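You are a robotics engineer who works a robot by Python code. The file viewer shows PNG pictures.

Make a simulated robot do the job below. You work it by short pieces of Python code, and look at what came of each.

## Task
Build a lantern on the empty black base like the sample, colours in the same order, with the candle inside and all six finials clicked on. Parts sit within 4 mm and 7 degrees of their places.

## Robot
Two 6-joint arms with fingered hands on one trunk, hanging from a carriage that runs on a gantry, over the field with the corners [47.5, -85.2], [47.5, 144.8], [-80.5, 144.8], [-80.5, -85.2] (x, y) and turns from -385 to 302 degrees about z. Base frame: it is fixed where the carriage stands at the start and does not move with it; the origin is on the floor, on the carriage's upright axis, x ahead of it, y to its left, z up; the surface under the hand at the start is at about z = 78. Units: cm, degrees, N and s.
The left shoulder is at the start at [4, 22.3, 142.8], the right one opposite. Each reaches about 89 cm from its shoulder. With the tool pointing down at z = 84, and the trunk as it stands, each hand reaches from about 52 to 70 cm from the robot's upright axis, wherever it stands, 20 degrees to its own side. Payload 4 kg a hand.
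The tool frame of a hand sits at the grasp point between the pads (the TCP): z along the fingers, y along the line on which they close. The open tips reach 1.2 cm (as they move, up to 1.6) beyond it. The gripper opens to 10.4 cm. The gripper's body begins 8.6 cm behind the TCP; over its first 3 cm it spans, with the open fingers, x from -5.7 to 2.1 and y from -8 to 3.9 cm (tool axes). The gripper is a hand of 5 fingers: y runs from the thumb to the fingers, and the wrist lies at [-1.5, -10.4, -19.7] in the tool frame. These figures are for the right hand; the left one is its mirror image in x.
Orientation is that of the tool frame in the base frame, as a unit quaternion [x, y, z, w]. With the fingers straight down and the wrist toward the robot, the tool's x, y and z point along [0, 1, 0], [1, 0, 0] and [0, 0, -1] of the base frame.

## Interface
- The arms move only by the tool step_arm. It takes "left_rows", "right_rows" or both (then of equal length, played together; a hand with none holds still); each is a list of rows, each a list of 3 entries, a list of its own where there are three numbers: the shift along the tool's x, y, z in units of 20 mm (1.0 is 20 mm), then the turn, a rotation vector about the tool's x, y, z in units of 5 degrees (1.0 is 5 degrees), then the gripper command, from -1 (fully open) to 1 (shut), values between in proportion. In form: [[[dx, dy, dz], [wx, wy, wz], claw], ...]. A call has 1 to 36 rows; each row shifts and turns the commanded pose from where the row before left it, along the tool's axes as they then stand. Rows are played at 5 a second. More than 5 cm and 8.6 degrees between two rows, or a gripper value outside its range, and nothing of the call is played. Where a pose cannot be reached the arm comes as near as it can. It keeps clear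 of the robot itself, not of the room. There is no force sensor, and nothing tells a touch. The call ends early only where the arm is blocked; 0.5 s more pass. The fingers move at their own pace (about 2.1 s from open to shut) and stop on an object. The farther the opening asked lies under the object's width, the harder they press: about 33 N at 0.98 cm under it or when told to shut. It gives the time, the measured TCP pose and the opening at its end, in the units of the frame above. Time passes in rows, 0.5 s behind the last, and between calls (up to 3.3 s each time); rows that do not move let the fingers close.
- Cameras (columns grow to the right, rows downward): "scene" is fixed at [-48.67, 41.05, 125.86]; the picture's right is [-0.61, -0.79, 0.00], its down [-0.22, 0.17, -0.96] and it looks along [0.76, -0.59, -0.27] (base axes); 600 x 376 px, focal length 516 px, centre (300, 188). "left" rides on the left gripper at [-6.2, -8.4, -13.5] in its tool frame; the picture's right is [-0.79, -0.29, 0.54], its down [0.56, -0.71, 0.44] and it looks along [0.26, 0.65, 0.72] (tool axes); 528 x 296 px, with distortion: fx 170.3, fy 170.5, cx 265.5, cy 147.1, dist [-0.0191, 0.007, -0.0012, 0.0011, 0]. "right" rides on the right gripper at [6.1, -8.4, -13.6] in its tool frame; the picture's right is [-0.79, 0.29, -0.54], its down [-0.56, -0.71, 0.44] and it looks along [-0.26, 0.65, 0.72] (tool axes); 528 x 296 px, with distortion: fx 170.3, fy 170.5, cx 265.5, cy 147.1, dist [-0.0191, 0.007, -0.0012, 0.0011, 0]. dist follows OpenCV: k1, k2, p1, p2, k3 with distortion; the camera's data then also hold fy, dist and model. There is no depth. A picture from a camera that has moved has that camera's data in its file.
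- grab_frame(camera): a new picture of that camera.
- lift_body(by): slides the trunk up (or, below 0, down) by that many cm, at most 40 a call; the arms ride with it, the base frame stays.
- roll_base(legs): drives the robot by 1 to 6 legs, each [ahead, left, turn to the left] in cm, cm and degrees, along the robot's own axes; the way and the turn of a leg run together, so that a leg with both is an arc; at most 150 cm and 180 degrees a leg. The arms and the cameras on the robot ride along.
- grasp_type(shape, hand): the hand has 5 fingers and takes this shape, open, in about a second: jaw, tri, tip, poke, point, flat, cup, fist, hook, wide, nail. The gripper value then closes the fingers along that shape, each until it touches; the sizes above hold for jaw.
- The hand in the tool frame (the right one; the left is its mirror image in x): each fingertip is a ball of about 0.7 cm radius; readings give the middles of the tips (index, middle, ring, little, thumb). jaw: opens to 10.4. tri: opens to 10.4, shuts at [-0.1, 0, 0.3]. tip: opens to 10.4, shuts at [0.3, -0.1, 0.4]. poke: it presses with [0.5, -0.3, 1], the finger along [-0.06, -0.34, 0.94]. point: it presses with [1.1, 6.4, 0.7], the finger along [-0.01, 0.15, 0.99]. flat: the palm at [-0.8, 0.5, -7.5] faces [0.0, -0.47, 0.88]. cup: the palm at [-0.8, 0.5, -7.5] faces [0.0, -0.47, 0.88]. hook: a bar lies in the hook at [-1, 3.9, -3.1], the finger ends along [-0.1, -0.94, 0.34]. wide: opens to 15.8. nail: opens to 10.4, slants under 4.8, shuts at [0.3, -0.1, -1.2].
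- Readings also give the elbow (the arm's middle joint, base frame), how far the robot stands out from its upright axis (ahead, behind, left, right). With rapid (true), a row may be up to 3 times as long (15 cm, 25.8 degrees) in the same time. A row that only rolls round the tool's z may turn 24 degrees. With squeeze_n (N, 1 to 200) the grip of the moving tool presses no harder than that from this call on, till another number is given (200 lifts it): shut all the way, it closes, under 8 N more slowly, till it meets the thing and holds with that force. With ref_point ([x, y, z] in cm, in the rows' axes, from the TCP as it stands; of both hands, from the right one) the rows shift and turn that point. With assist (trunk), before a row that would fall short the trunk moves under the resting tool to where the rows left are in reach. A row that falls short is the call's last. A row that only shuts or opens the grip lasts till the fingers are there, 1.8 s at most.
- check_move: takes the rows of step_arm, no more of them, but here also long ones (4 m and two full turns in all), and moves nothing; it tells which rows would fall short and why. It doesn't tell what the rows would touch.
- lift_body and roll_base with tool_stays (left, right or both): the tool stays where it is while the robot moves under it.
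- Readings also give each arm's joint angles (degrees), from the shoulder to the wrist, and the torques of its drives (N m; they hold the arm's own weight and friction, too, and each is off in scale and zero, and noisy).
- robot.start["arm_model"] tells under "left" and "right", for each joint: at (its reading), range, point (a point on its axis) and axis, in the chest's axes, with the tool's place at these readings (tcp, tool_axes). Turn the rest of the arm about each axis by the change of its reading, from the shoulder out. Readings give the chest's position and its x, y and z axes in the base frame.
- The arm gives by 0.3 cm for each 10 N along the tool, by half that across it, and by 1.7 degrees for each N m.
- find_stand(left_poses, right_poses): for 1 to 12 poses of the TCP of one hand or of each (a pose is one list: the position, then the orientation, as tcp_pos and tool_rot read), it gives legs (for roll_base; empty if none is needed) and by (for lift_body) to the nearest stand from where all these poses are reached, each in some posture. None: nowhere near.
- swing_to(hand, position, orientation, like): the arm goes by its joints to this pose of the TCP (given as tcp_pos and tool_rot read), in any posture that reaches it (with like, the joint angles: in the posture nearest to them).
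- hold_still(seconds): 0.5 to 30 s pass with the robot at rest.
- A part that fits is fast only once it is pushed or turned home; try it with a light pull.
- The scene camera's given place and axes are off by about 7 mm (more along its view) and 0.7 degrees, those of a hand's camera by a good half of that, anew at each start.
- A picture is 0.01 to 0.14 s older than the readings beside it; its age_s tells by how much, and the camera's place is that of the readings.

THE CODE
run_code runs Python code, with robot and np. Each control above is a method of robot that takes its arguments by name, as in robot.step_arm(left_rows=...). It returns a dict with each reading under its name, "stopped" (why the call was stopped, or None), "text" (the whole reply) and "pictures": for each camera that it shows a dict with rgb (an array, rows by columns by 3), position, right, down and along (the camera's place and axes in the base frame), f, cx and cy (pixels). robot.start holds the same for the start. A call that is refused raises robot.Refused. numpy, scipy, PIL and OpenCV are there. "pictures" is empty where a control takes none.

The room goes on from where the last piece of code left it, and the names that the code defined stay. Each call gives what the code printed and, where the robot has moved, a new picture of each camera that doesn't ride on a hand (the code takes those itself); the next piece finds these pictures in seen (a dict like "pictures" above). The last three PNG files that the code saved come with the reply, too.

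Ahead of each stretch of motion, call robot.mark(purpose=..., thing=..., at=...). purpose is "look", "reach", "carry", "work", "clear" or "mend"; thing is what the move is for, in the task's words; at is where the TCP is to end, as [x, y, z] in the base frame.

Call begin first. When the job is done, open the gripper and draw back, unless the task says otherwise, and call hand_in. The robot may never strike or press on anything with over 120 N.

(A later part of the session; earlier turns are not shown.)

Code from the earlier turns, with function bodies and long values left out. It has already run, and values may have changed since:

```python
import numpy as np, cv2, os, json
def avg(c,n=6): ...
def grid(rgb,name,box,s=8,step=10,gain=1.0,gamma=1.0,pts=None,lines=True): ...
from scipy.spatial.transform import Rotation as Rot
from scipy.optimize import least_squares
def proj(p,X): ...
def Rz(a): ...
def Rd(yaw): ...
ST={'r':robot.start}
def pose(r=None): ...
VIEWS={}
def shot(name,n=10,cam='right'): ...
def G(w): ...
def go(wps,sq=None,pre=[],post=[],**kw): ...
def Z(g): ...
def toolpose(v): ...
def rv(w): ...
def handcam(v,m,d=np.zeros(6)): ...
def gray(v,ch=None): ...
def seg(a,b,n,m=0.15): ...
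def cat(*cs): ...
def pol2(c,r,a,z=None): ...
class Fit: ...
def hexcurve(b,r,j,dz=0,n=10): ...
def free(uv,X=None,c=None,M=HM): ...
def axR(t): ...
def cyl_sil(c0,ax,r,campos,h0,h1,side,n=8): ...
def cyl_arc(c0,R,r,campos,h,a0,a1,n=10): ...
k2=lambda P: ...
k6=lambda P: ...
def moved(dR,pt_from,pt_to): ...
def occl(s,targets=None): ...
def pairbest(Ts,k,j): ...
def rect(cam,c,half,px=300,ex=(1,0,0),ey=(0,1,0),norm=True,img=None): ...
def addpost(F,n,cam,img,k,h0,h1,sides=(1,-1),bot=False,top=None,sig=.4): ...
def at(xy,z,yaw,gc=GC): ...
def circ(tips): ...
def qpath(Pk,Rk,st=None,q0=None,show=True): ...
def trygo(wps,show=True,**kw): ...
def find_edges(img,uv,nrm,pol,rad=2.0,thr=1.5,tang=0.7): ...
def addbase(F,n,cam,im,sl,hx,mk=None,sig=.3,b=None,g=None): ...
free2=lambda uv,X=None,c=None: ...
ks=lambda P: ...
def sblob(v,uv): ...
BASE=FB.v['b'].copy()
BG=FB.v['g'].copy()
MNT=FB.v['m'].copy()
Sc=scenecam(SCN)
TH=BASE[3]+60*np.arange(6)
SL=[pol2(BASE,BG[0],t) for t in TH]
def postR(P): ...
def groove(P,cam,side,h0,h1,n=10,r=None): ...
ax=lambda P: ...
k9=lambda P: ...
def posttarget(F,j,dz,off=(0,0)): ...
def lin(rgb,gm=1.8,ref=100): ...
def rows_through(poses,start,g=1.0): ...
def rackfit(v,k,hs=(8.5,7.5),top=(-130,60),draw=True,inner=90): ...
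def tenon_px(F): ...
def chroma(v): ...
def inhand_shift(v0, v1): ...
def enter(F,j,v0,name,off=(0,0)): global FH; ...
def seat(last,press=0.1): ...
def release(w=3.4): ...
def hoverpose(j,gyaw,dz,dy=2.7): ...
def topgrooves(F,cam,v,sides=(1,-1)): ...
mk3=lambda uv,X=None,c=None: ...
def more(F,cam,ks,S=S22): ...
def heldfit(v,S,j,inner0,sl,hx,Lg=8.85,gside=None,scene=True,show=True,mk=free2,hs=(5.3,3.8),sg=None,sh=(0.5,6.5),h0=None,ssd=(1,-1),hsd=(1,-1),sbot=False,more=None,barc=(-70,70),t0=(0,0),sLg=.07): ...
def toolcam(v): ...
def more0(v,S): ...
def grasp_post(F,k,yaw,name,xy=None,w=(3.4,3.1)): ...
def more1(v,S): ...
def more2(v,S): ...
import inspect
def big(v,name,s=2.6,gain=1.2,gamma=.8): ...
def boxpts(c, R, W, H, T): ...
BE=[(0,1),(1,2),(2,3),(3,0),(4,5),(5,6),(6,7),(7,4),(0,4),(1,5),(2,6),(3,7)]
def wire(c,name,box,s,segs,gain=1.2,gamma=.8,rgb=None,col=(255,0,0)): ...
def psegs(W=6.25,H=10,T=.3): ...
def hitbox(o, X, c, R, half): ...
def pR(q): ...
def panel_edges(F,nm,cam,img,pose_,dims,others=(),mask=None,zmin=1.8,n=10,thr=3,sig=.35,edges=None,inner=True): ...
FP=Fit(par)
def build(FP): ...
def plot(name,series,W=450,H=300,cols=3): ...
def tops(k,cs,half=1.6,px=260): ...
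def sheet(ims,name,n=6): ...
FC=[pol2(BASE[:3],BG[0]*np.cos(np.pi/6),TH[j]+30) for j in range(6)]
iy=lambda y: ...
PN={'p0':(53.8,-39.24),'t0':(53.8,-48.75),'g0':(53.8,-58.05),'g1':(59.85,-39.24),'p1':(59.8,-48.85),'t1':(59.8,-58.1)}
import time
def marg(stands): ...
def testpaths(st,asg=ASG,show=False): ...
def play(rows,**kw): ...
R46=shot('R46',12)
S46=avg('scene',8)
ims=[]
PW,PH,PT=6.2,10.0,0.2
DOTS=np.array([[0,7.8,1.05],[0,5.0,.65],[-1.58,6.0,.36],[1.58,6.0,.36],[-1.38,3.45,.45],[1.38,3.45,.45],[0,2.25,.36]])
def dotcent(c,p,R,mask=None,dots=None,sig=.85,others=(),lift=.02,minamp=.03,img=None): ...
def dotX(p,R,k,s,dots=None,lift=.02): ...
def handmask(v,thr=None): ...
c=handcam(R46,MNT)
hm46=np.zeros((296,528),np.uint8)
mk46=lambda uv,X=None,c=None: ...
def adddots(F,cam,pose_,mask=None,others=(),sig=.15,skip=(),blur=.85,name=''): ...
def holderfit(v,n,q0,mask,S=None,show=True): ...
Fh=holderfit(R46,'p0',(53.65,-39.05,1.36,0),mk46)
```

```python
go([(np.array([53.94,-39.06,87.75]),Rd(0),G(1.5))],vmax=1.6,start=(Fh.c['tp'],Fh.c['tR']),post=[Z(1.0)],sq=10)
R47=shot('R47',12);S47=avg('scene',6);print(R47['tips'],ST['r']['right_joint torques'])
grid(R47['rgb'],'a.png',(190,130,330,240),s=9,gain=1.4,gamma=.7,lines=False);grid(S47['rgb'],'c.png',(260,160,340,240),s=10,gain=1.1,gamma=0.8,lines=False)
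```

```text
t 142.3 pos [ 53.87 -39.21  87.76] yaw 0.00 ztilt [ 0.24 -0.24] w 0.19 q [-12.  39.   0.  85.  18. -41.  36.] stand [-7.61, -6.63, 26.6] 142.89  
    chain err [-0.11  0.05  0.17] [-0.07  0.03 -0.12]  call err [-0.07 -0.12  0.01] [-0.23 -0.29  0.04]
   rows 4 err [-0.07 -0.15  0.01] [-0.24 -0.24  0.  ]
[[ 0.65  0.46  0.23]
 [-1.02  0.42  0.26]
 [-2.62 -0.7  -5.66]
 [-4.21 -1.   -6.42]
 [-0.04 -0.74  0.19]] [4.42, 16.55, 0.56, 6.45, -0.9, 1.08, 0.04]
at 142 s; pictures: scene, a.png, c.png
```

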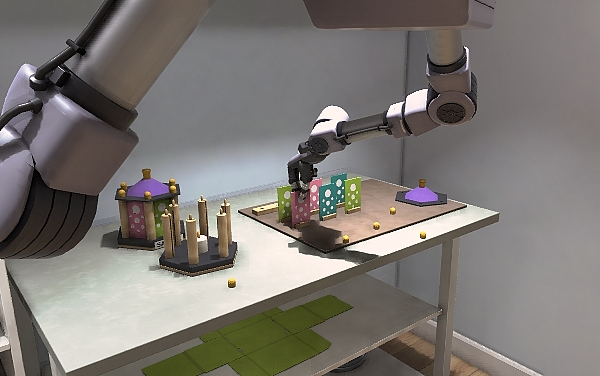

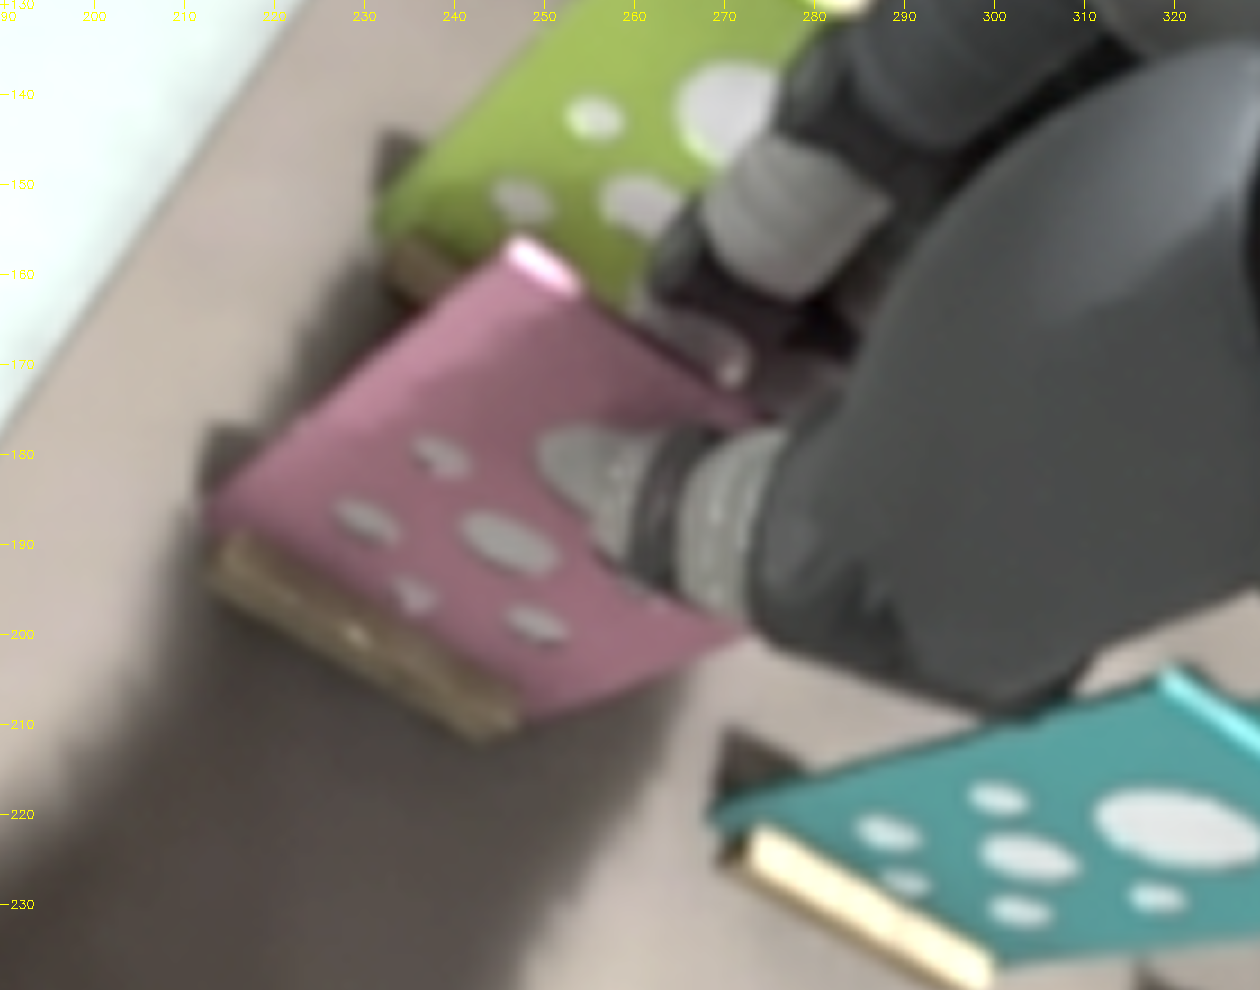

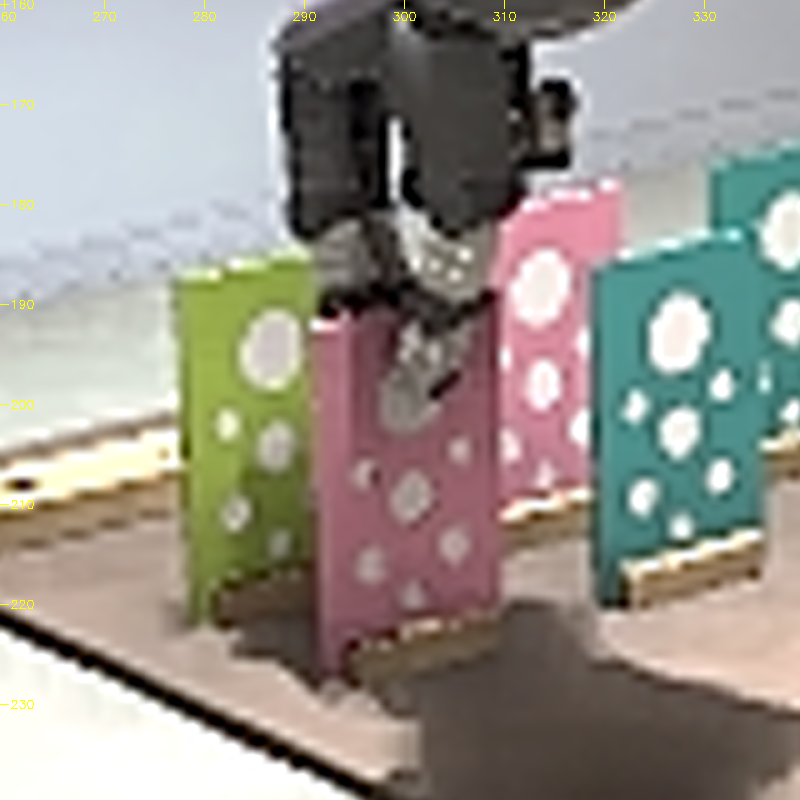

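```python
p,R=pose();j=1;yw=TH[j]+30
robot.mark(purpose='carry',thing='pink panel',at=[float(FC[j][0]),float(FC[j][1]),89.35])
trygo([(p+[0,0,3.2],R,1.0,2.0),((53.3,-27,100.6),Rd(yw*.36),1.0),((52.5,-19,101.9),Rd(yw*.6),1.0),((*FC[j][:2],101.35),Rd(yw),1.0)],blend=2.0)
R48=shot('R48',14);S48=avg('scene',8);print(R48['tips'],ST['r']['right_joint torques'])
grid(R48['rgb'],'a.png',(170,130,330,250),s=8,gain=1.4,gamma=.7,lines=False);grid(S48['rgb'],'c.png',(140,145,250,275),s=8,gain=1.1,gamma=0.8,lines=False)
```

```text
min margin 8 at row 20, max joint step 9
t 147.2 pos [ 50.73  -3.3  101.08] yaw 112.15 ztilt [-0.29 -0.29] w 0.0 q [  30.    9.    0.   84.   48. -107.  -73.] stand [-7.61, -6.63, 26.6] 142.89  
    chain err [-0.09 -0.12 -0.14] [-0.36  0.33 -0.26]  call err [-0.07 -0.19 -0.27] [-0.29  0.29 -0.13]
   rows 20 err [-0.07 -0.19 -0.27] [-0.29  0.29 -0.13]
[[ 0.57  0.58  0.35]
 [-0.98  0.48  0.44]
 [-2.63 -0.41 -6.51]
 [-4.24 -0.67 -6.98]
 [-0.03 -0.7   0.21]] [14.08, 3.99, 0.65, 8.13, 0.05, 0.48, -0.01]
at 147 s; pictures: scene, a.png, c.png
```

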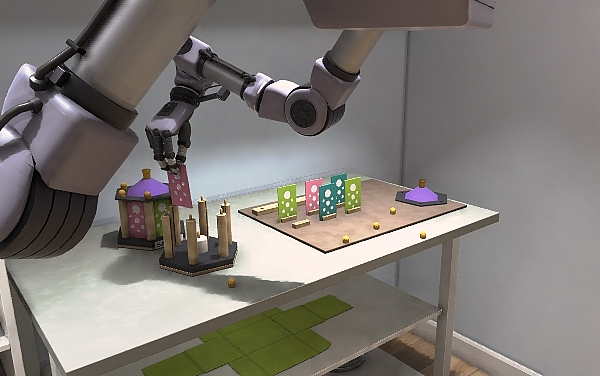

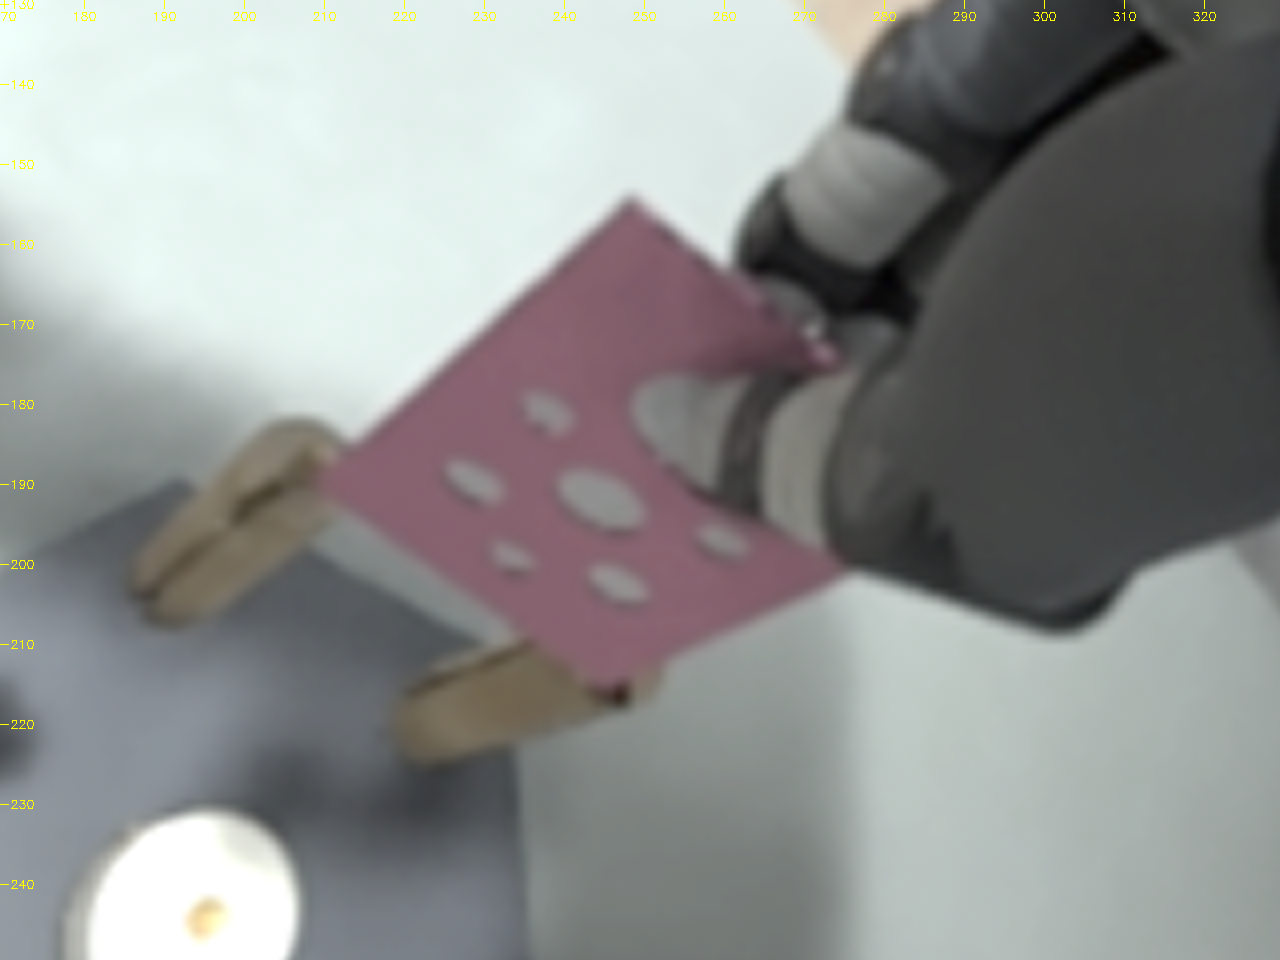

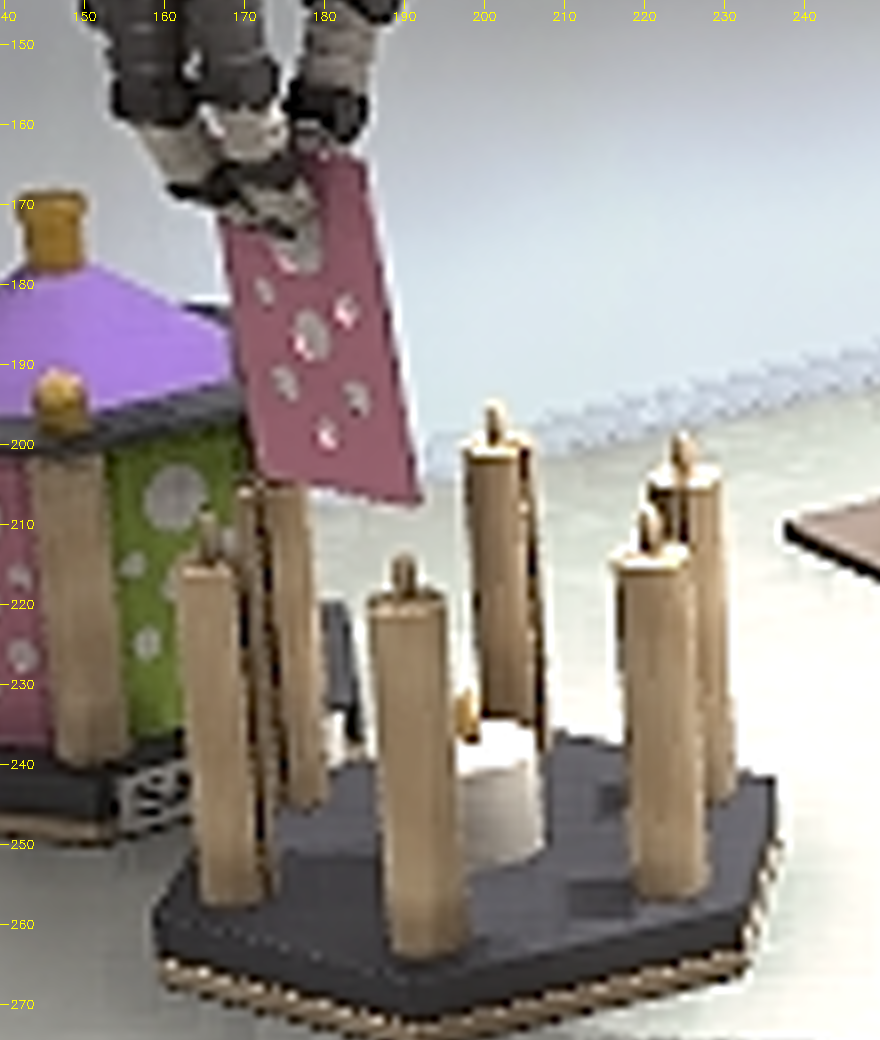

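```python
HM4=np.zeros((296,528),np.uint8)
cv2.fillPoly(HM4,[np.array([(253,182),(256,176),(266,174),(271,173),(259,165),(260,155),(266,148),(274,142),(276,133),(283,122),(312,98),(335,92),(420,112),(528,112),(528,296),(440,296),(425,262),(385,245),(345,203),(328,198),(312,204),(305,211),(298,210),(274,202),(263,197),(255,191)])],1)
mk4=lambda uv,X=None,c=None:free(uv,M=HM4)
HMO=np.zeros((296,528),np.uint8)
cv2.fillPoly(HMO,[np.array([(246,200),(250,189),(268,188),(280,180),(268,175),(256,165),(258,150),(266,140),(283,118),(312,96),(335,92),(420,112),(528,112),(528,296),(440,296),(425,264),(385,247),(345,207),(328,204),(314,214),(305,226),(290,224),(268,220),(250,213)])],1)
mko=lambda uv,X=None,c=None:free(uv,M=HMO)
PHT=10.04
def pframe(q,j):
    # q: dx,dy,dyaw,tiltx,tilty ; returns foot centre, axes (x inward)
    return SL[j]+[q[0],q[1],0],axR(q[3:5])@Rz(TH[j]+180+q[2])
def hitcyl(o,X,c0,r,h):
    d=X-o;a=(d[:,:2]**2).sum(1);f=o[:2]-c0[:2];b=d[:,:2]@f;cc=f@f-r*r;D=b*b-a*cc;ok=D>0;s=np.sqrt(np.maximum(D,0))
    t1=(-b-s)/a;t2=(-b+s)/a;dz=np.where(abs(d[:,2])<1e-9,1e-9,d[:,2]);z1=(c0[2]-o[2])/dz;z2=(c0[2]+h-o[2])/dz
    lo=np.maximum(t1,np.minimum(z1,z2));hi=np.minimum(t2,np.maximum(z1,z2));return ok&(lo<hi)&(lo<.999)&(hi>0)
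def visible(c,X,mask=None,skip=(),boxes=(),m=.25):
    o=c['position'];ok=(X-o)@c['along']>3;uv=proj(c,X);h,w=c['rgb'].shape[:2]
    ok&=(uv[:,0]>4)&(uv[:,0]<w-4)&(uv[:,1]>4)&(uv[:,1]<h-4)
    if mask is not None: ok&=mask(np.nan_to_num(uv))
    for k in range(6):
        if k not in skip: ok&=~hitcyl(o,X,SL[k],1.08+m,PHT+m);ok&=~hitcyl(o,X,SL[k],.32+m,11.4+m)
    ok&=~hitcyl(o,X,np.array(BASE[:3]),1.9+m,3.6)
    for b in boxes: ok&=~hitbox(o,X,*b)
    return ok
def addcurve(F,name,cam,curve,img,ok,**kw):
    if ok.sum()>=2: F.edge(name,cam,lambda P:tuple(a[ok] for a in curve(P)),img,**kw)
def addpost(F,nm,cam,v,j,fr,Rv,Hh,mask=None,boxes=(),scene=False,sig=.3,grooves=(1,-1),z0=.3,m=.25,top=True,thr=2):
    c=cam(F.v);o=c['position'];L=lin(v['rgb'],1.6);g=lin(gray(v),1.3);p,R=fr(F.v);ol=R.T@(o-p)
    V=lambda k,r,z:np.array([r*np.cos(k*np.pi/6),r*np.sin(k*np.pi/6),z])
    W=lambda P,X,T:(fr(P)[0]+X@fr(P)[1].T,T@fr(P)[1].T)
    vis=lambda cv,skip=(j,):visible(c,cv(F.v)[0],mask,skip,boxes,m)
    ang=np.array([np.arctan2(*( lambda d,e:(d[0]*e[1]-d[1]*e[0],d@e))(-ol[:2],V(k,1.07,0)[:2]-ol[:2])) for k in range(12)])
    nopin=lambda cv:~hitcyl(o,cv(F.v)[0],p+R[:,2]*(PHT-.2),.32+m*.8,1.55)
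    if np.hypot(*ol[:2])>3:
        for k in (ang.argmin(),ang.argmax()):
            if k in (2,10): continue
            cv=lambda P,k=k:W(P,*seg(V(k,Rv(P),z0),V(k,Rv(P),Hh(P)-.2),10,0));addcurve(F,nm+'s%d'%k,cam,cv,L,vis(cv),sig=sig*1.2,thr=thr)
    for s_ in grooves:
        k=2*s_;u=V(k,1,0);d=ol[:2]-u[:2];ca=u[:2]@d/np.linalg.norm(d)
        if ca>.55 and np.hypot(*ol[:2])>3.5:
            cv=lambda P,k=k:W(P,*seg(V(k,Rv(P)-.05,z0+.3),V(k,Rv(P)-.05,Hh(P)-.5),8,0));addcurve(F,nm+'g%d'%s_,cam,cv,g,vis(cv),pol='dark',sig=sig*(2 if scene else 1.2),thr=3,rad=1.5)
        if not scene and top:
            cv=lambda P,k=k:W(P,*seg(V(k,.55,Hh(P)),V(k,.85,Hh(P)),2,0));addcurve(F,nm+'t%d'%s_,cam,cv,g,vis(cv)&nopin(cv),pol='dark',sig=sig,thr=3,rad=1.5)
    if top:
        ks=[k for k in range(12) if k not in (1,2,9,10) and V(k+.5,1,0)[:2]@(ol[:2]-V(k+.5,1.03,0)[:2])<0]
        if ks:
            cv=lambda P:W(P,*cat(*[seg(V(k,Rv(P),Hh(P)),V(k+1,Rv(P),Hh(P)),1,.5) for k in ks]));addcurve(F,nm+'o',cam,cv,L,vis(cv)&nopin(cv),sig=sig*1.2,thr=thr)
    ks=[k for k in range(12) if k not in (1,2,9,10) and V(k+.5,1,0)[:2]@(ol[:2]-V(k+.5,1.03,0)[:2])>.25*np.hypot(*ol[:2])]
    if ks and z0<1:
        cv=lambda P:W(P,*cat(*[seg(V(k,Rv(P),0),V(k+1,Rv(P),0),1,.5) for k in ks]));addcurve(F,nm+'f',cam,cv,L,vis(cv),sig=sig*1.5,thr=thr)
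def addhex(F,nm,cam,v,mask=None,boxes=(),sig=.3):
    c=cam(F.v)
    for j in range(6):
        n_=pol2((0,0,0),1,TH[j]+30)
        if n_@(c['position']-(np.array(BASE[:3])+n_*8.2))>-.3: continue
        cv=lambda P,j=j:hexcurve(BASE,BG[3],j);addcurve(F,nm+'h%d'%j,cam,cv,lin(gray(v),1.3),visible(c,cv(F.v)[0],mask,(),boxes),pol=1,sig=sig)
VP={'R44':mko,'R45':mko,'R46':mko,'R43':mko,'R36':mko,'R35':mko,'R34':mko,'R41':mko}
par={'q%d'%j:(np.zeros(5),(.06,.06,2.5,.1,.1)) for j in range(6)};par.update(Rv=(1.07,.03),Rs=(1.07,.03),H=(10.04,.1),ds=(np.zeros(3),.03))
for k in VP: par['d'+k]=(np.zeros(6),[.08,.08,.08,.12,.12,.12])
FQ=Fit(par)
def scam(P):
    c=dict(Sc);c['position']=Sc['position']+P['ds'];return c
def build(F):
    F.E=[]
    for k,mk in VP.items():
        v=VIEWS[k];v['T0']=toolpose(v);cam=lambda P,v=v,k=k:handcam(v,MNT,P['d'+k])
        addhex(F,k,cam,v,mk)
        for j in range(6):
            if (k in('R43','R41') and j==2) or (k<'R37' and j in(1,2)): continue
            addpost(F,k+'p%d'%j,cam,v,j,lambda P,j=j:pframe(P['q%d'%j],j),lambda P:P['Rv'][0],lambda P:P['H'][0],mk)
    for j in range(6): addpost(F,'Sp%d'%j,scam,S46,j,lambda P,j=j:pframe(P['q%d'%j],j),lambda P:P['Rs'][0],lambda P:P['H'][0],scene=True,thr=4,top=False)
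t0=time.time();build(FQ);FQ.run((2,1.3),show=False);build(FQ);FQ.run((1.1,),show=True);print(time.time()-t0)
FQ.draw(VIEWS['R44'],'a.png',(140,170,340,296),7,sel='R44');FQ.draw(S46,'b.png',(150,190,245,280),10,sel='S')
```

```text
Traceback (most recent call last):
  File "code23", line 62, in run
    s.assoc(rad); so=least_squares(s.res,np.concatenate(list(s.v.values())),max_nfev=12,diff_step=None,x_scale='jac'); s.v=s.unpack(so.x)
    ~~~~~~~^^^^^
  File "code23", line 46, in assoc
    c=e['cam'](s.v);X,T=e['curve'](s.v);uv=proj(c,X);t=proj(c,X+0.02*T)-uv;t/=np.linalg.norm(t,axis=1)[:,None]
                        ~~~~~~~~~~^^^^^
  File "code112", line 25, in <lambda>
    if ok.sum()>=2: F.edge(name,cam,lambda P:tuple(a[ok] for a in curve(P)),img,**kw)
                                             ~~~~~^^^^^^^^^^^^^^^^^^^^^^^^^
  File "code112", line 25, in <genexpr>
    if ok.sum()>=2: F.edge(name,cam,lambda P:tuple(a[ok] for a in curve(P)),img,**kw)
                                                   ~^^^^
IndexError: boolean index did not match indexed array along axis 0; size of axis is 2 but size of corresponding boolean axis is 6
at 147 s; pictures: none, as the robot has not moved
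```

```python
src=inspect.getsource(addpost).replace("cv=lambda P:W(P,*cat(","cv=lambda P,ks=ks:W(P,*cat(")
import linecache
def defsrc(src,name):
    fn='def_'+name+str(time.time());linecache.cache[fn]=(len(src),None,src.splitlines(True),fn);exec(compile(src,fn,'exec'),globals())
defsrc(src,'addpost')
t0=time.time();FQ=Fit(par);build(FQ);FQ.run((2,1.3),show=False);build(FQ);FQ.run((1.1,),show=True);print(time.time()-t0)
FQ.draw(VIEWS['R44'],'a.png',(140,170,340,296),7,sel='R44');FQ.draw(S46,'b.png',(150,190,245,280),10,sel='S')
```

```text
q0 [ 0.035 -0.027 -0.513 -0.098 -0.035] +- [0.02 0.01 0.5  0.07 0.08]
  q1 [ 0.003  0.01  -1.236  0.048  0.028] +- [0.03 0.02 1.18 0.09 0.1 ]
  q2 [0.016 0.002 2.4   0.037 0.049] +- [0.02 0.02 0.99 0.09 0.08]
  q3 [ 0.027 -0.05  -6.906  0.057  0.03 ] +- [0.01 0.02 0.47 0.08 0.07]
  q4 [ 0.075 -0.021  0.739 -0.003  0.029] +- [0.02 0.03 2.37 0.1  0.09]
  q5 [ 0.069 -0.008  1.753  0.003  0.021] +- [0.02 0.02 0.84 0.09 0.09]
  Rv [1.059] +- [0.]
  Rs [1.068] +- [0.01]
  H [10.023] +- [0.02]
  ds [-0.     0.018 -0.033] +- [0.03 0.02 0.02]
  dR44 [-0.108 -0.09  -0.003 -0.014  0.047  0.014] +- [0.02 0.02 0.03 0.08 0.07 0.07]
  dR45 [-0.042 -0.034 -0.074 -0.107 -0.014  0.067] +- [0.05 0.04 0.05 0.09 0.1  0.1 ]
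  dR46 [-0.033 -0.019 -0.111 -0.184 -0.028 -0.02 ] +- [0.05 0.05 0.06 0.09 0.09 0.09]
  dR43 [-0.067 -0.012  0.006 -0.064  0.029  0.   ] +- [0.02 0.02 0.03 0.08 0.08 0.07]
  dR36 [-0.019 -0.082 -0.002 -0.014  0.132 -0.071] +- [0.01 0.01 0.02 0.07 0.07 0.07]
  dR35 [-0.02  -0.001 -0.092  0.049  0.089 -0.069] +- [0.02 0.01 0.02 0.07 0.07 0.07]
  dR34 [ 0.028  0.017  0.058 -0.011  0.004  0.107] +- [0.02 0.01 0.02 0.07 0.07 0.07]
  dR41 [-0.065  0.018 -0.08   0.005  0.051  0.058] +- [0.02 0.02 0.03 0.08 0.08 0.07]
  R44h0 n5 -0.01/0.08; R44h1 n3 0.00/0.11; R44h5 n2 -0.05/0.05; R44p0s3 n9 0.36/0.60; R44p0s9 n10 -0.05/0.47; R44p0g1 n7 -0.18/0.22; R44p0t1 n2 -0.02/0.07; R44p0t-1 n2 0.23/0.08; R44p0o n4 -0.23/0.24; R44p0f n1 0.42/0.00; R44p1s8 n2 0.19/0.08; R44p1g-1 n3 0.10/0.10; R44p1f n1 -0.35/0.00; R44p2s0 n10 -0.15/0.21; R44p2s7 n9 -0.06/0.37; R44p2g-1 n8 0.04/0.17; R44p2t-1 n2 -0.30/0.02; R44p2o n2 0.04/0.10; R44p2f n3 0.13/0.79; R44p3s5 n9 0.07/0.22; R44p3t-1 n2 0.55/0.01; R44p3o n4 0.27/0.08; R44p3f n4 0.08/0.48; R45h1 n6 0.06/0.16; R45p1s1 n3 -0.03/0.18; R45p1s7 n3 -0.27/0.21; R45p1g-1 n3 -0.17/0.10; R45p1t-1 n2 -0.10/0.01; R45p1o n2 -0.12/0.09; R45p2s11 n10 0.60/0.26; R45p2s5 n9 -0.06/0.49; R45p2g-1 n8 -0.20/0.08; R45p2t-1 n2 0.06/0.03; R45p2o n4 -0.04/0.12; R45p2f n3 -0.21/0.09; R46h5 n2 0.05/0.00; R46p0s4 n1 0.04/0.00; R46p0g1 n2 0.13/0.35; R46p0f n2 0.21/0.01; R46p4s8 n8 -0.06/0.10; R46p4s3 n2 0.15/0.38; R46p4f n5 0.14/0.32; R46p5s6 n7 -0.33/0.24; R46p5s0 n7 0.23/0.12; R46p5g1 n6 -0.03/0.09; R46p5f n2 -0.01/0.21; R43h0 n5 0.06/0.06; R43p0s3 n4 0.36/0.58; R43p0s9 n7 0.08/0.36; R43p0g1 n8 -0.08/0.11; R43p0t1 n2 0.02/0.05; R43p0t-1 n2 -0.06/0.00; R43p0o n4 -0.30/0.13; R43p1t1 n2 -0.55/0.01; R43p3s5 n10 -0.02/0.08; R43p3t-1 n2 0.05/0.19; R43p3o n3 0.08/0.21; R43p3f n3 0.26/0.20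; R36h0 n6 0.01/0.13; R36h1 n5 0.00/0.07; R36h2 n6 -0.08/0.04; R36h3 n4 0.05/0.08; R36h5 n4 -0.06/0.04; R36p0s3 n4 0.02/0.40; R36p0s9 n9 -0.04/0.43; R36p0t1 n2 -0.37/0.18; R36p0t-1 n2 -0.10/0.03; R36p0o n4 -0.18/0.22; R36p0f n2 0.31/0.19; R36p3t1 n1 0.13/0.00; R36p3t-1 n2 -0.48/0.43; R36p3o n5 0.24/0.11; R35h0 n6 0.00/0.06; R35h1 n5 -0.07/0.10; R35h2 n6 -0.02/0.04; R35h3 n5 0.01/0.09; R35h5 n4 -0.09/0.10; R35p0s3 n8 0.32/0.73; R35p0s9 n7 -0.11/0.33; R35p0t1 n2 -0.08/0.24; R35p0t-1 n2 0.06/0.02; R35p0o n4 -0.26/0.14; R35p0f n2 -0.41/0.05; R35p3t1 n2 -0.01/0.29; R35p3t-1 n1 -0.63/0.00; R35p3o n6 0.12/0.25; R35p3f n2 -0.07/0.05; R34h0 n6 -0.03/0.06; R34h1 n5 -0.06/0.06; R34h2 n6 -0.08/0.08; R34h3 n4 0.01/0.08; R34h5 n4 -0.10/0.07; R34p0s3 n5 -0.30/0.22; R34p0s9 n7 0.10/0.51; R34p0t1 n2 -0.37/0.09; R34p0t-1 n2 -0.08/0.02; R34p0o n4 -0.08/0.15; R34p0f n2 -0.40/0.06; R34p3t1 n2 -0.03/0.32; R34p3t-1 n1 -0.49/0.00; R34p3o n6 0.20/0.20; R34p3f n2 -0.01/0.08; R41h0 n5 0.09/0.06; R41h5 n2 -0.06/0.03; R41p0s3 n5 0.37/0.53; R41p0s9 n9 -0.05/0.39; R41p0g1 n8 -0.13/0.17; R41p0t1 n2 -0.02/0.01; R41p0t-1 n2 -0.03/0.00; R41p0o n4 -0.19/0.11; R41p3s5 n10 0.02/0.12; R41p3t-1 n1 0.42/0.00; R41p3o n4 0.32/0.19; R41p3f n3 0.20/0.25; Sp0s1 n8 -0.14/0.24; Sp0s8 n1 -0.06/0.00; Sp0g-1 n8 0.22/0.42; Sp0f n2 0.55/0.20; Sp1s0 n9 0.41/0.64; Sp1s6 n9 0.05/0.44; Sp1g-1 n8 0.02/0.11; Sp1f n3 -0.33/0.44; Sp2s9 n10 -0.09/0.36; Sp2s3 n10 -0.00/0.23; Sp2f n5 0.53/0.26; Sp3s7 n10 -0.26/0.24; Sp3s1 n10 -0.06/0.33; Sp3f n4 -0.07/0.35; Sp4s5 n10 0.01/0.37; Sp4f n2 0.25/0.05; Sp5s3 n10 0.22/0.26; Sp5s9 n7 -0.06/0.18; Sp5g1 n7 -0.19/0.12
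83.13620591163635
at 147 s; pictures: a.png, b.png
```

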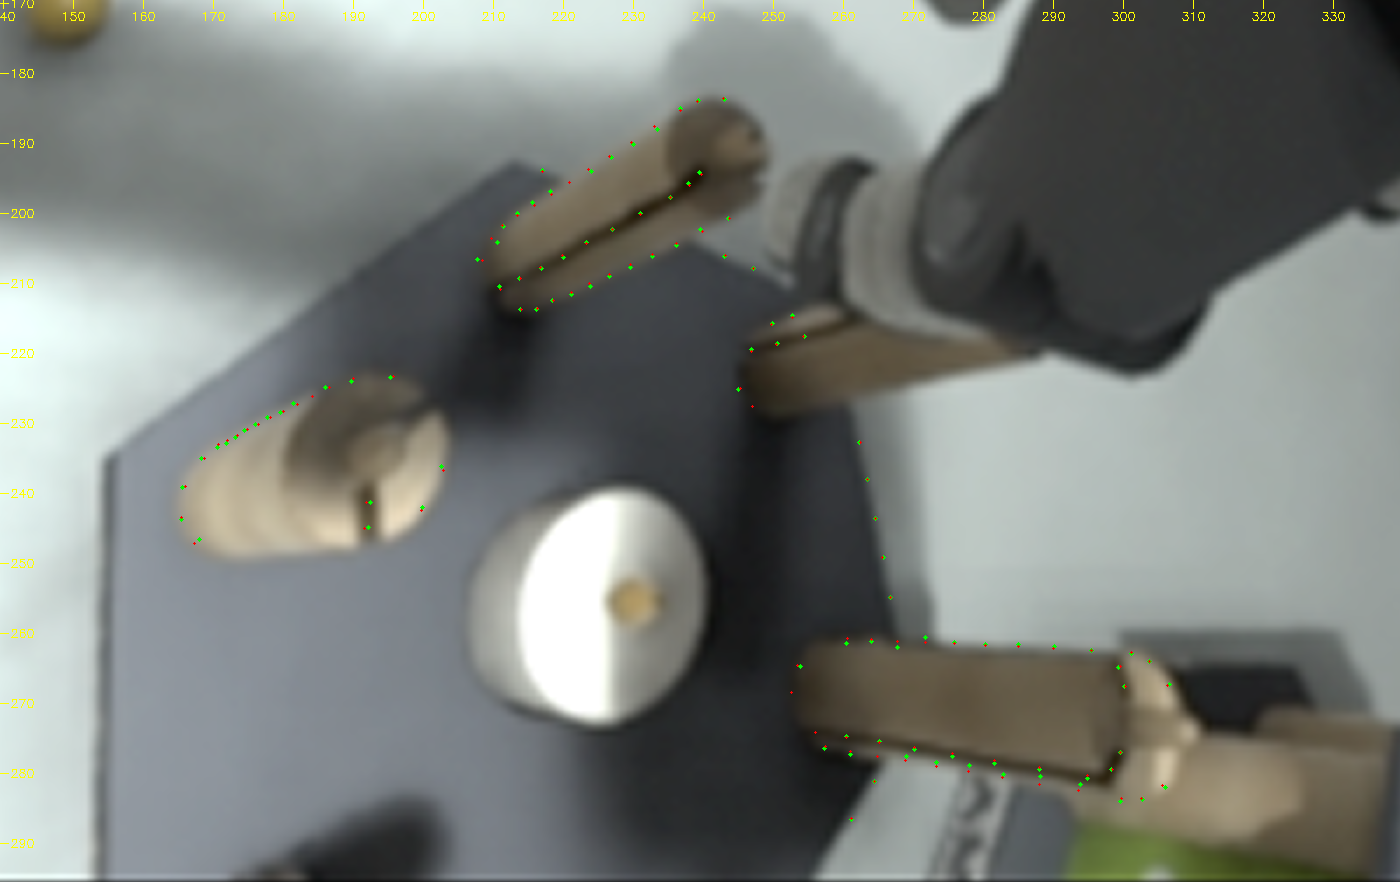

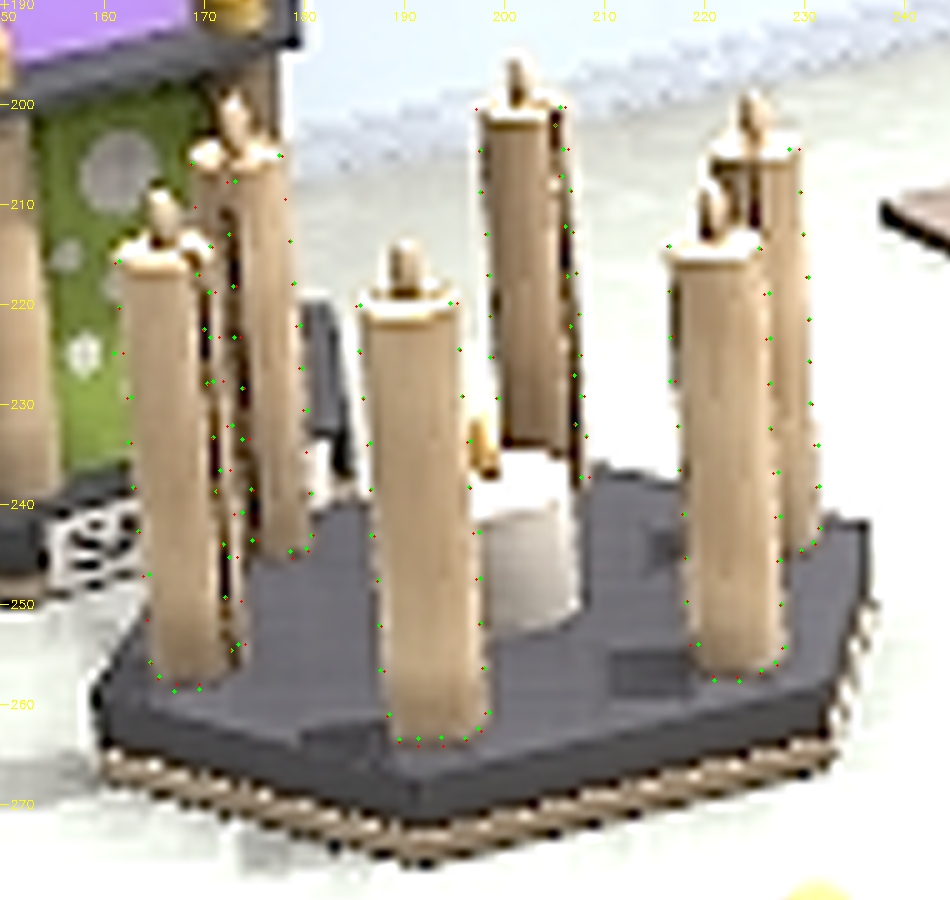

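```python
src=inspect.getsource(addpost)
src=src.replace("    vis=lambda cv","    W0=lambda P,X,T:(fr(P)[0]+X@R0(P).T,T@R0(P).T)\n    def R0(P):\n        z=fr(P)[1][:,2];return rv(np.degrees(np.cross([0,0,1],z)))@Rz(TH[j]+180)\n    vis=lambda cv")
src=src.replace("cv=lambda P,k=k:W(P,*seg(V(k,Rv(P),z0)","cv=lambda P,k=k:W0(P,*seg(V(k,Rv(P),z0)").replace("cv=lambda P,ks=ks:W(P,","cv=lambda P,ks=ks:W0(P,")
defsrc(src,'addpost')
PQ={j:np.r_[FQ.v['q%d'%j][:2]*.8,np.clip(FQ.v['q%d'%j][2],-1.5,1.5)*(j!=3),0,0] for j in range(6)}
def faceframe(j): return np.array([*FC[j][:2],BASE[2]+PHT]),Rz(TH[j]+30)   # origin at post-top level, x outward, y toward post j+1
def ppose(P,j):
    o,R=faceframe(j);a=P['a'];return o+R@a[:3],R@rv(a[3:])
def panelfit(v,S,j,a0,freeH=False,show=True,sedges=None,dots=True,posts=None,zsd=None,extra=None,asd=(1,1,1,8,8,8),rads=(2.5,1.5),sskip=(),hskip=(),tsd=.1,qsd=.03,mask=None):
    v['T0']=toolpose(v);js=posts or [j,(j+1)%6];mask=mask or mk4
    par={'d':(np.zeros(6),[.07,.07,.07,.12,.12,.12]),'a':(a0,asd),'ds':(FQ.v['ds'],.012),'H':(PH,.3 if freeH else .003),'W':(PW,.1 if freeH else .003),'dz':(0,.3 if freeH else .003),'Rv':(1.06,.004),'Ht':(10.03,.02),'bh':(0,.02),'bs':(0,.04)}
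    for k in js: par['q%d'%k]=(PQ[k],(qsd,qsd,1.5,tsd,tsd))
    F=Fit(par);cam=lambda P:handcam(v,MNT,P['d']);ps=lambda P:ppose(P,j)
    def build(final):
        F.E=[];F.X=[];p,R=ps(F.v);bx=[(p+R[:,2]*PH/2,R,np.array([.2,PW/2+.25,PH/2+.25]))]
        oc=[(SL[k]+[0,0,PHT/2],np.eye(3),np.array([1,1,PHT/2+.15])) for k in range(6)]+[(SL[k]+[0,0,10.7],np.eye(3),np.array([.45,.45,.85])) for k in range(6)]
        n0=len(F.E)
        panel_edges(F,'H',cam,lin(v['rgb'],1.6),ps,lambda P:(P['W'][0]+2*P['bh'][0],P['H'][0],PT),oc,mask=mask,edges=[(0,1),(2,3),(4,5),(6,7),(0,4),(1,5),(2,6),(3,7)],zmin=.5,n=12,inner=False,thr=2,sig=.25)
        if S is not None: panel_edges(F,'S',scam,lin(S['rgb'],1.6),ps,lambda P:(P['W'][0]+2*P['bs'][0],P['H'][0],PT),oc,mask=lambda uv:uv[:,1]>proj(Sc,v['T0'][0]+[0,0,-1.6])[1],edges=sedges or [(0,1),(2,3),(0,4),(1,5),(2,6),(3,7)],zmin=.5,n=12,inner=False,thr=4,sig=.35)
        F.E=[e for e in F.E if e['name'] not in sskip+hskip]
        if dots:
            adddots(F,cam,lambda P:(ps(P)[0]+ps(P)[1][:,2]*P['dz'][0],ps(P)[1]),mask,others=oc,name='H')
        addhex(F,'H',cam,v,mask,bx+PLACED)
        for k in js:
            addpost(F,'Hp%d'%k,cam,v,k,lambda P,k=k:pframe(P['q%d'%k],k),lambda P:P['Rv'][0],lambda P:P['Ht'][0],mask,bx+PLACED)
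            if S is not None: addpost(F,'Sp%d'%k,scam,S,k,lambda P,k=k:pframe(P['q%d'%k],k),lambda P:P['Rv'][0]+.008,lambda P:P['Ht'][0],None,bx+PLACED,scene=True,thr=4,top=False,sig=.4)
        F.E=[e for e in F.E if e['name'] not in sskip+hskip]
        if extra: extra(F,cam)
    for i,rd in enumerate(rads): build(False);F.run((rd,),show=False)
    build(True);F.run((1.2,1.0),show=False);P=F.v;F.c=cam(P);F.j=j;o,Rf=faceframe(j);p,R=ps(P)
    if show:
        print('  '+'; '.join('%s n%d %.2f/%.2f'%(e['name'],len(d),d.mean(),d.std()) for e,d in zip(F.E,F.d) if len(d)))
        if dots: od,f,sg=F.dots['H'];print('  dots',[x[0] for x in od],(f(P)*sg).round(2))
        for k in P:
            if freeH or k[0] in 'adq' and k not in('ds','dz'): print('  ',k,P[k].round(3),'+-',F.sd[k].round(3))
    g=[]
    for k,s_ in ((j,-1),((j+1)%6,1)):
        q,Q=pframe(P['q%d'%k] if k in js else PQ[k],k);t=q+Q[:,2]*P['Ht'][0];u=Q@pol2((0,0,0),1,60*s_);g.append([Rf.T@(t+u*r-o) for r in (.35,.7,1.05)])
    F.g=np.array(g);F.cn=np.array([Rf.T@(p+R@[0,y,0]-o) for y in (-PW/2,PW/2)])
    F.mid=F.g[:,1].mean(0);F.mid[1]=F.g[:,0,1].mean();F.gyaw=-np.degrees((F.g[1,1,0]-F.g[0,1,0])/(F.g[1,1,1]-F.g[0,1,1]))
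    F.inT=(F.c['tR'].T@(p-F.c['tp']),F.c['tR'].T@R)
    print('  grooves x',F.g[:,:,0].round(2).tolist(),'bottoms y',F.g[:,0,1].round(2),'| corners',F.cn.round(2).tolist())
    print('  ERR lat,along,z',(P['a'][:3]-F.mid).round(3),'rot',(P['a'][3:]-[0,0,F.gyaw]).round(2),'in tool',F.inT[0].round(2),F.inT[1][:,2].round(3))
    return F
PLACED=[]
def guess(v,j,inT):
    p,R=toolpose(v);o,Rf=faceframe(j);Q=R@inT[1]
    if (Rf.T@Q)[0,0]<0: Q=Q@Rz(180)
    return np.r_[Rf.T@(p+R@inT[0]-o),np.degrees(Rot.from_matrix(Rf.T@Q).as_rotvec())]
T0_=np.array([[0,1,0],[1,0,0],[0,0,-1.]])
a0=guess(R48,1,(np.array([0,-.95,8.7]),rv((6,0,0))@T0_));print(a0)
PH=9.7;DOTS[:,1]-=.3
c=handcam(R48,MNT);B=boxpts(*ppose({'a':a0},1),PW,PH,PT);wire(c,'a.png',(170,130,330,250),8,[(B[i],B[j]) for i,j in BE]);wire(dict(Sc,rgb=S48['rgb']),'b.png',(150,150,230,230),10,[(B[i],B[j]) for i,j in BE])
```

```text
[-1.16  0.27  2.05  0.3   6.13 -0.11]
at 147 s; pictures: a.png, b.png
```

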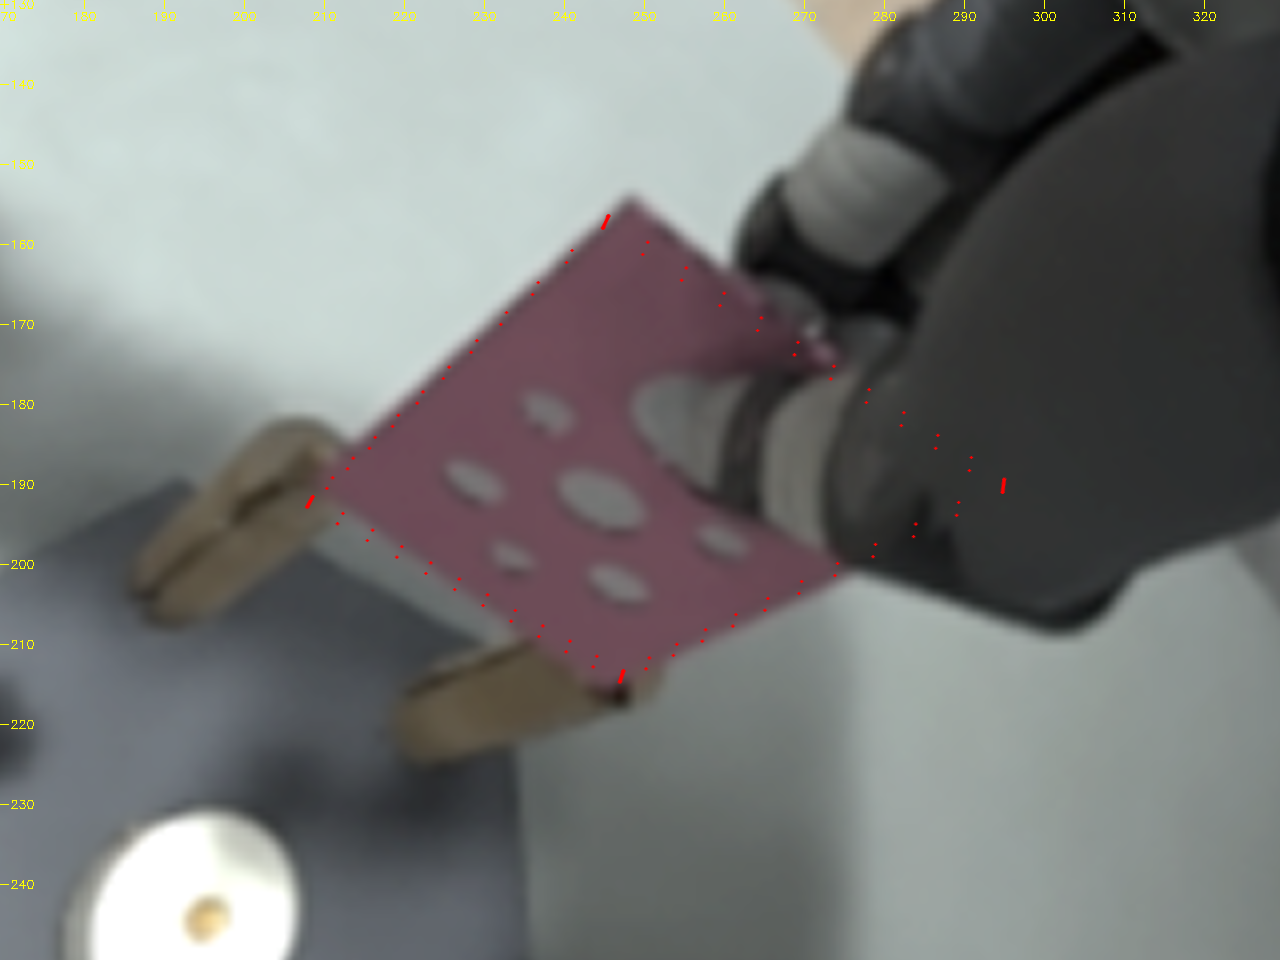

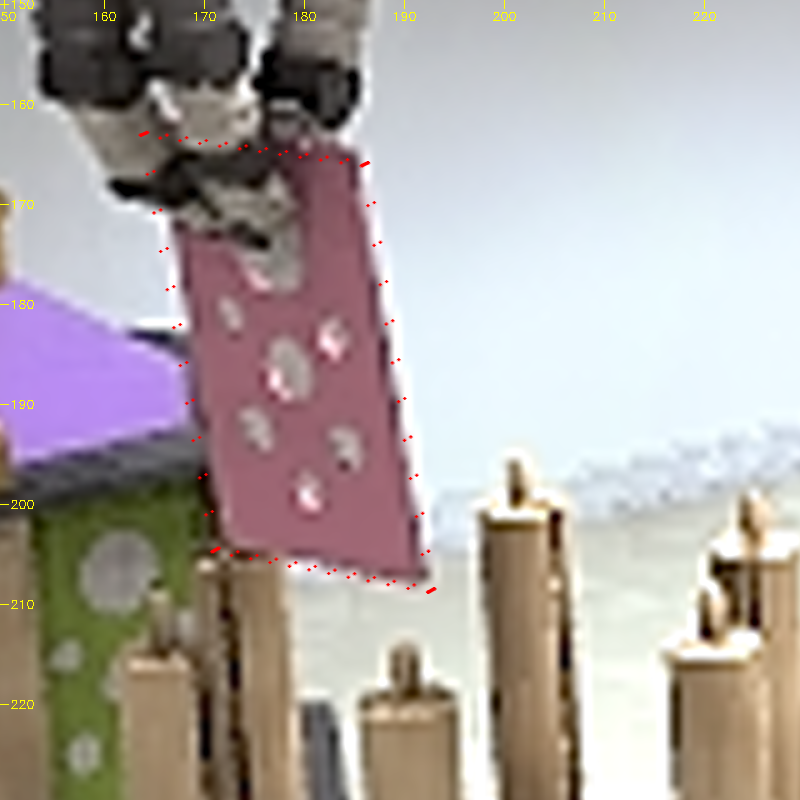

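```python
PH=9.9;DOTS[:,1]+=.2
a0=np.array([-1.15,0.27,2.15,0.3,6.1,-4.5])
t0=time.time();Fp=panelfit(R48,S48,1,a0,freeH=True,rads=(3,2,1.5));print(time.time()-t0)
Fp.draw(R48,'a.png',(170,130,300,250),9,sel='H');Fp.draw(S48,'b.png',(150,150,230,270),9,sel='S')
```

```text
H01 n12 0.04/0.19; H67 n2 -0.01/0.02; H04 n7 -0.13/0.10; H26 n12 -0.07/0.11; S23 n12 -0.03/0.20; S15 n9 0.01/0.12; S37 n6 0.12/0.28; Hh0 n6 -0.07/0.15; Hh1 n5 -0.06/0.06; Hh2 n7 -0.14/0.19; Hh3 n10 -0.00/0.10; Hh5 n5 -0.07/0.10; Hp1s9 n6 -0.52/0.14; Hp1g-1 n6 0.19/0.09; Hp1f n2 -0.06/0.40; Sp1s0 n9 0.33/0.27; Sp1s6 n10 0.08/0.25; Sp1g-1 n8 -0.44/0.12; Sp1f n3 0.29/0.10; Hp2s1 n10 -0.12/0.12; Hp2s8 n9 0.16/0.19; Hp2g-1 n7 -0.01/0.27; Hp2t-1 n2 0.03/0.06; Hp2o n3 -0.12/0.07; Hp2f n2 -0.14/0.02; Sp2s9 n10 -0.09/0.40; Sp2s3 n10 0.07/0.21; Sp2f n5 0.28/0.18
  dots [1, 2, 3, 4, 5, 6] [ 0.02  0.19  0.02  0.13  0.05 -0.01  0.09  0.15  0.21  0.03 -0.04  0.08]
   d [-0.    0.05 -0.07  0.    0.01 -0.01] +- [0.03 0.03 0.03 0.09 0.08 0.1 ]
   a [-1.13  0.5   2.15  1.34  6.22 -5.59] +- [0.02 0.02 0.03 0.18 0.29 0.27]
   ds [-0.01  0.01 -0.04] +- [0.01 0.01 0.01]
   H [9.74] +- [0.06]
   W [6.11] +- [0.04]
   dz [-0.3] +- [0.04]
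   Rv [1.06] +- [0.]
   Ht [10.03] +- [0.02]
   bh [-0.01] +- [0.02]
   bs [0.01] +- [0.03]
   q1 [ 0.05  0.02 -1.78 -0.02  0.03] +- [0.02 0.02 1.3  0.1  0.1 ]
   q2 [ 0.01 -0.01  1.48  0.    0.02] +- [0.02 0.02 1.02 0.09 0.09]
  grooves x [[0.01, 0.02, 0.03], [-0.01, 0.0, 0.01]] bottoms y [-3.2   3.13] | corners [[-1.44, -2.59, 2.1], [-0.83, 3.58, 2.21]]
  ERR lat,along,z [-1.15  0.53  2.16] rot [ 1.34  6.22 -5.82] in tool [ 0.24 -0.98  8.52] [-0.02  0.1  -0.99]
16.609659910202026
at 147 s; pictures: a.png, b.png
```

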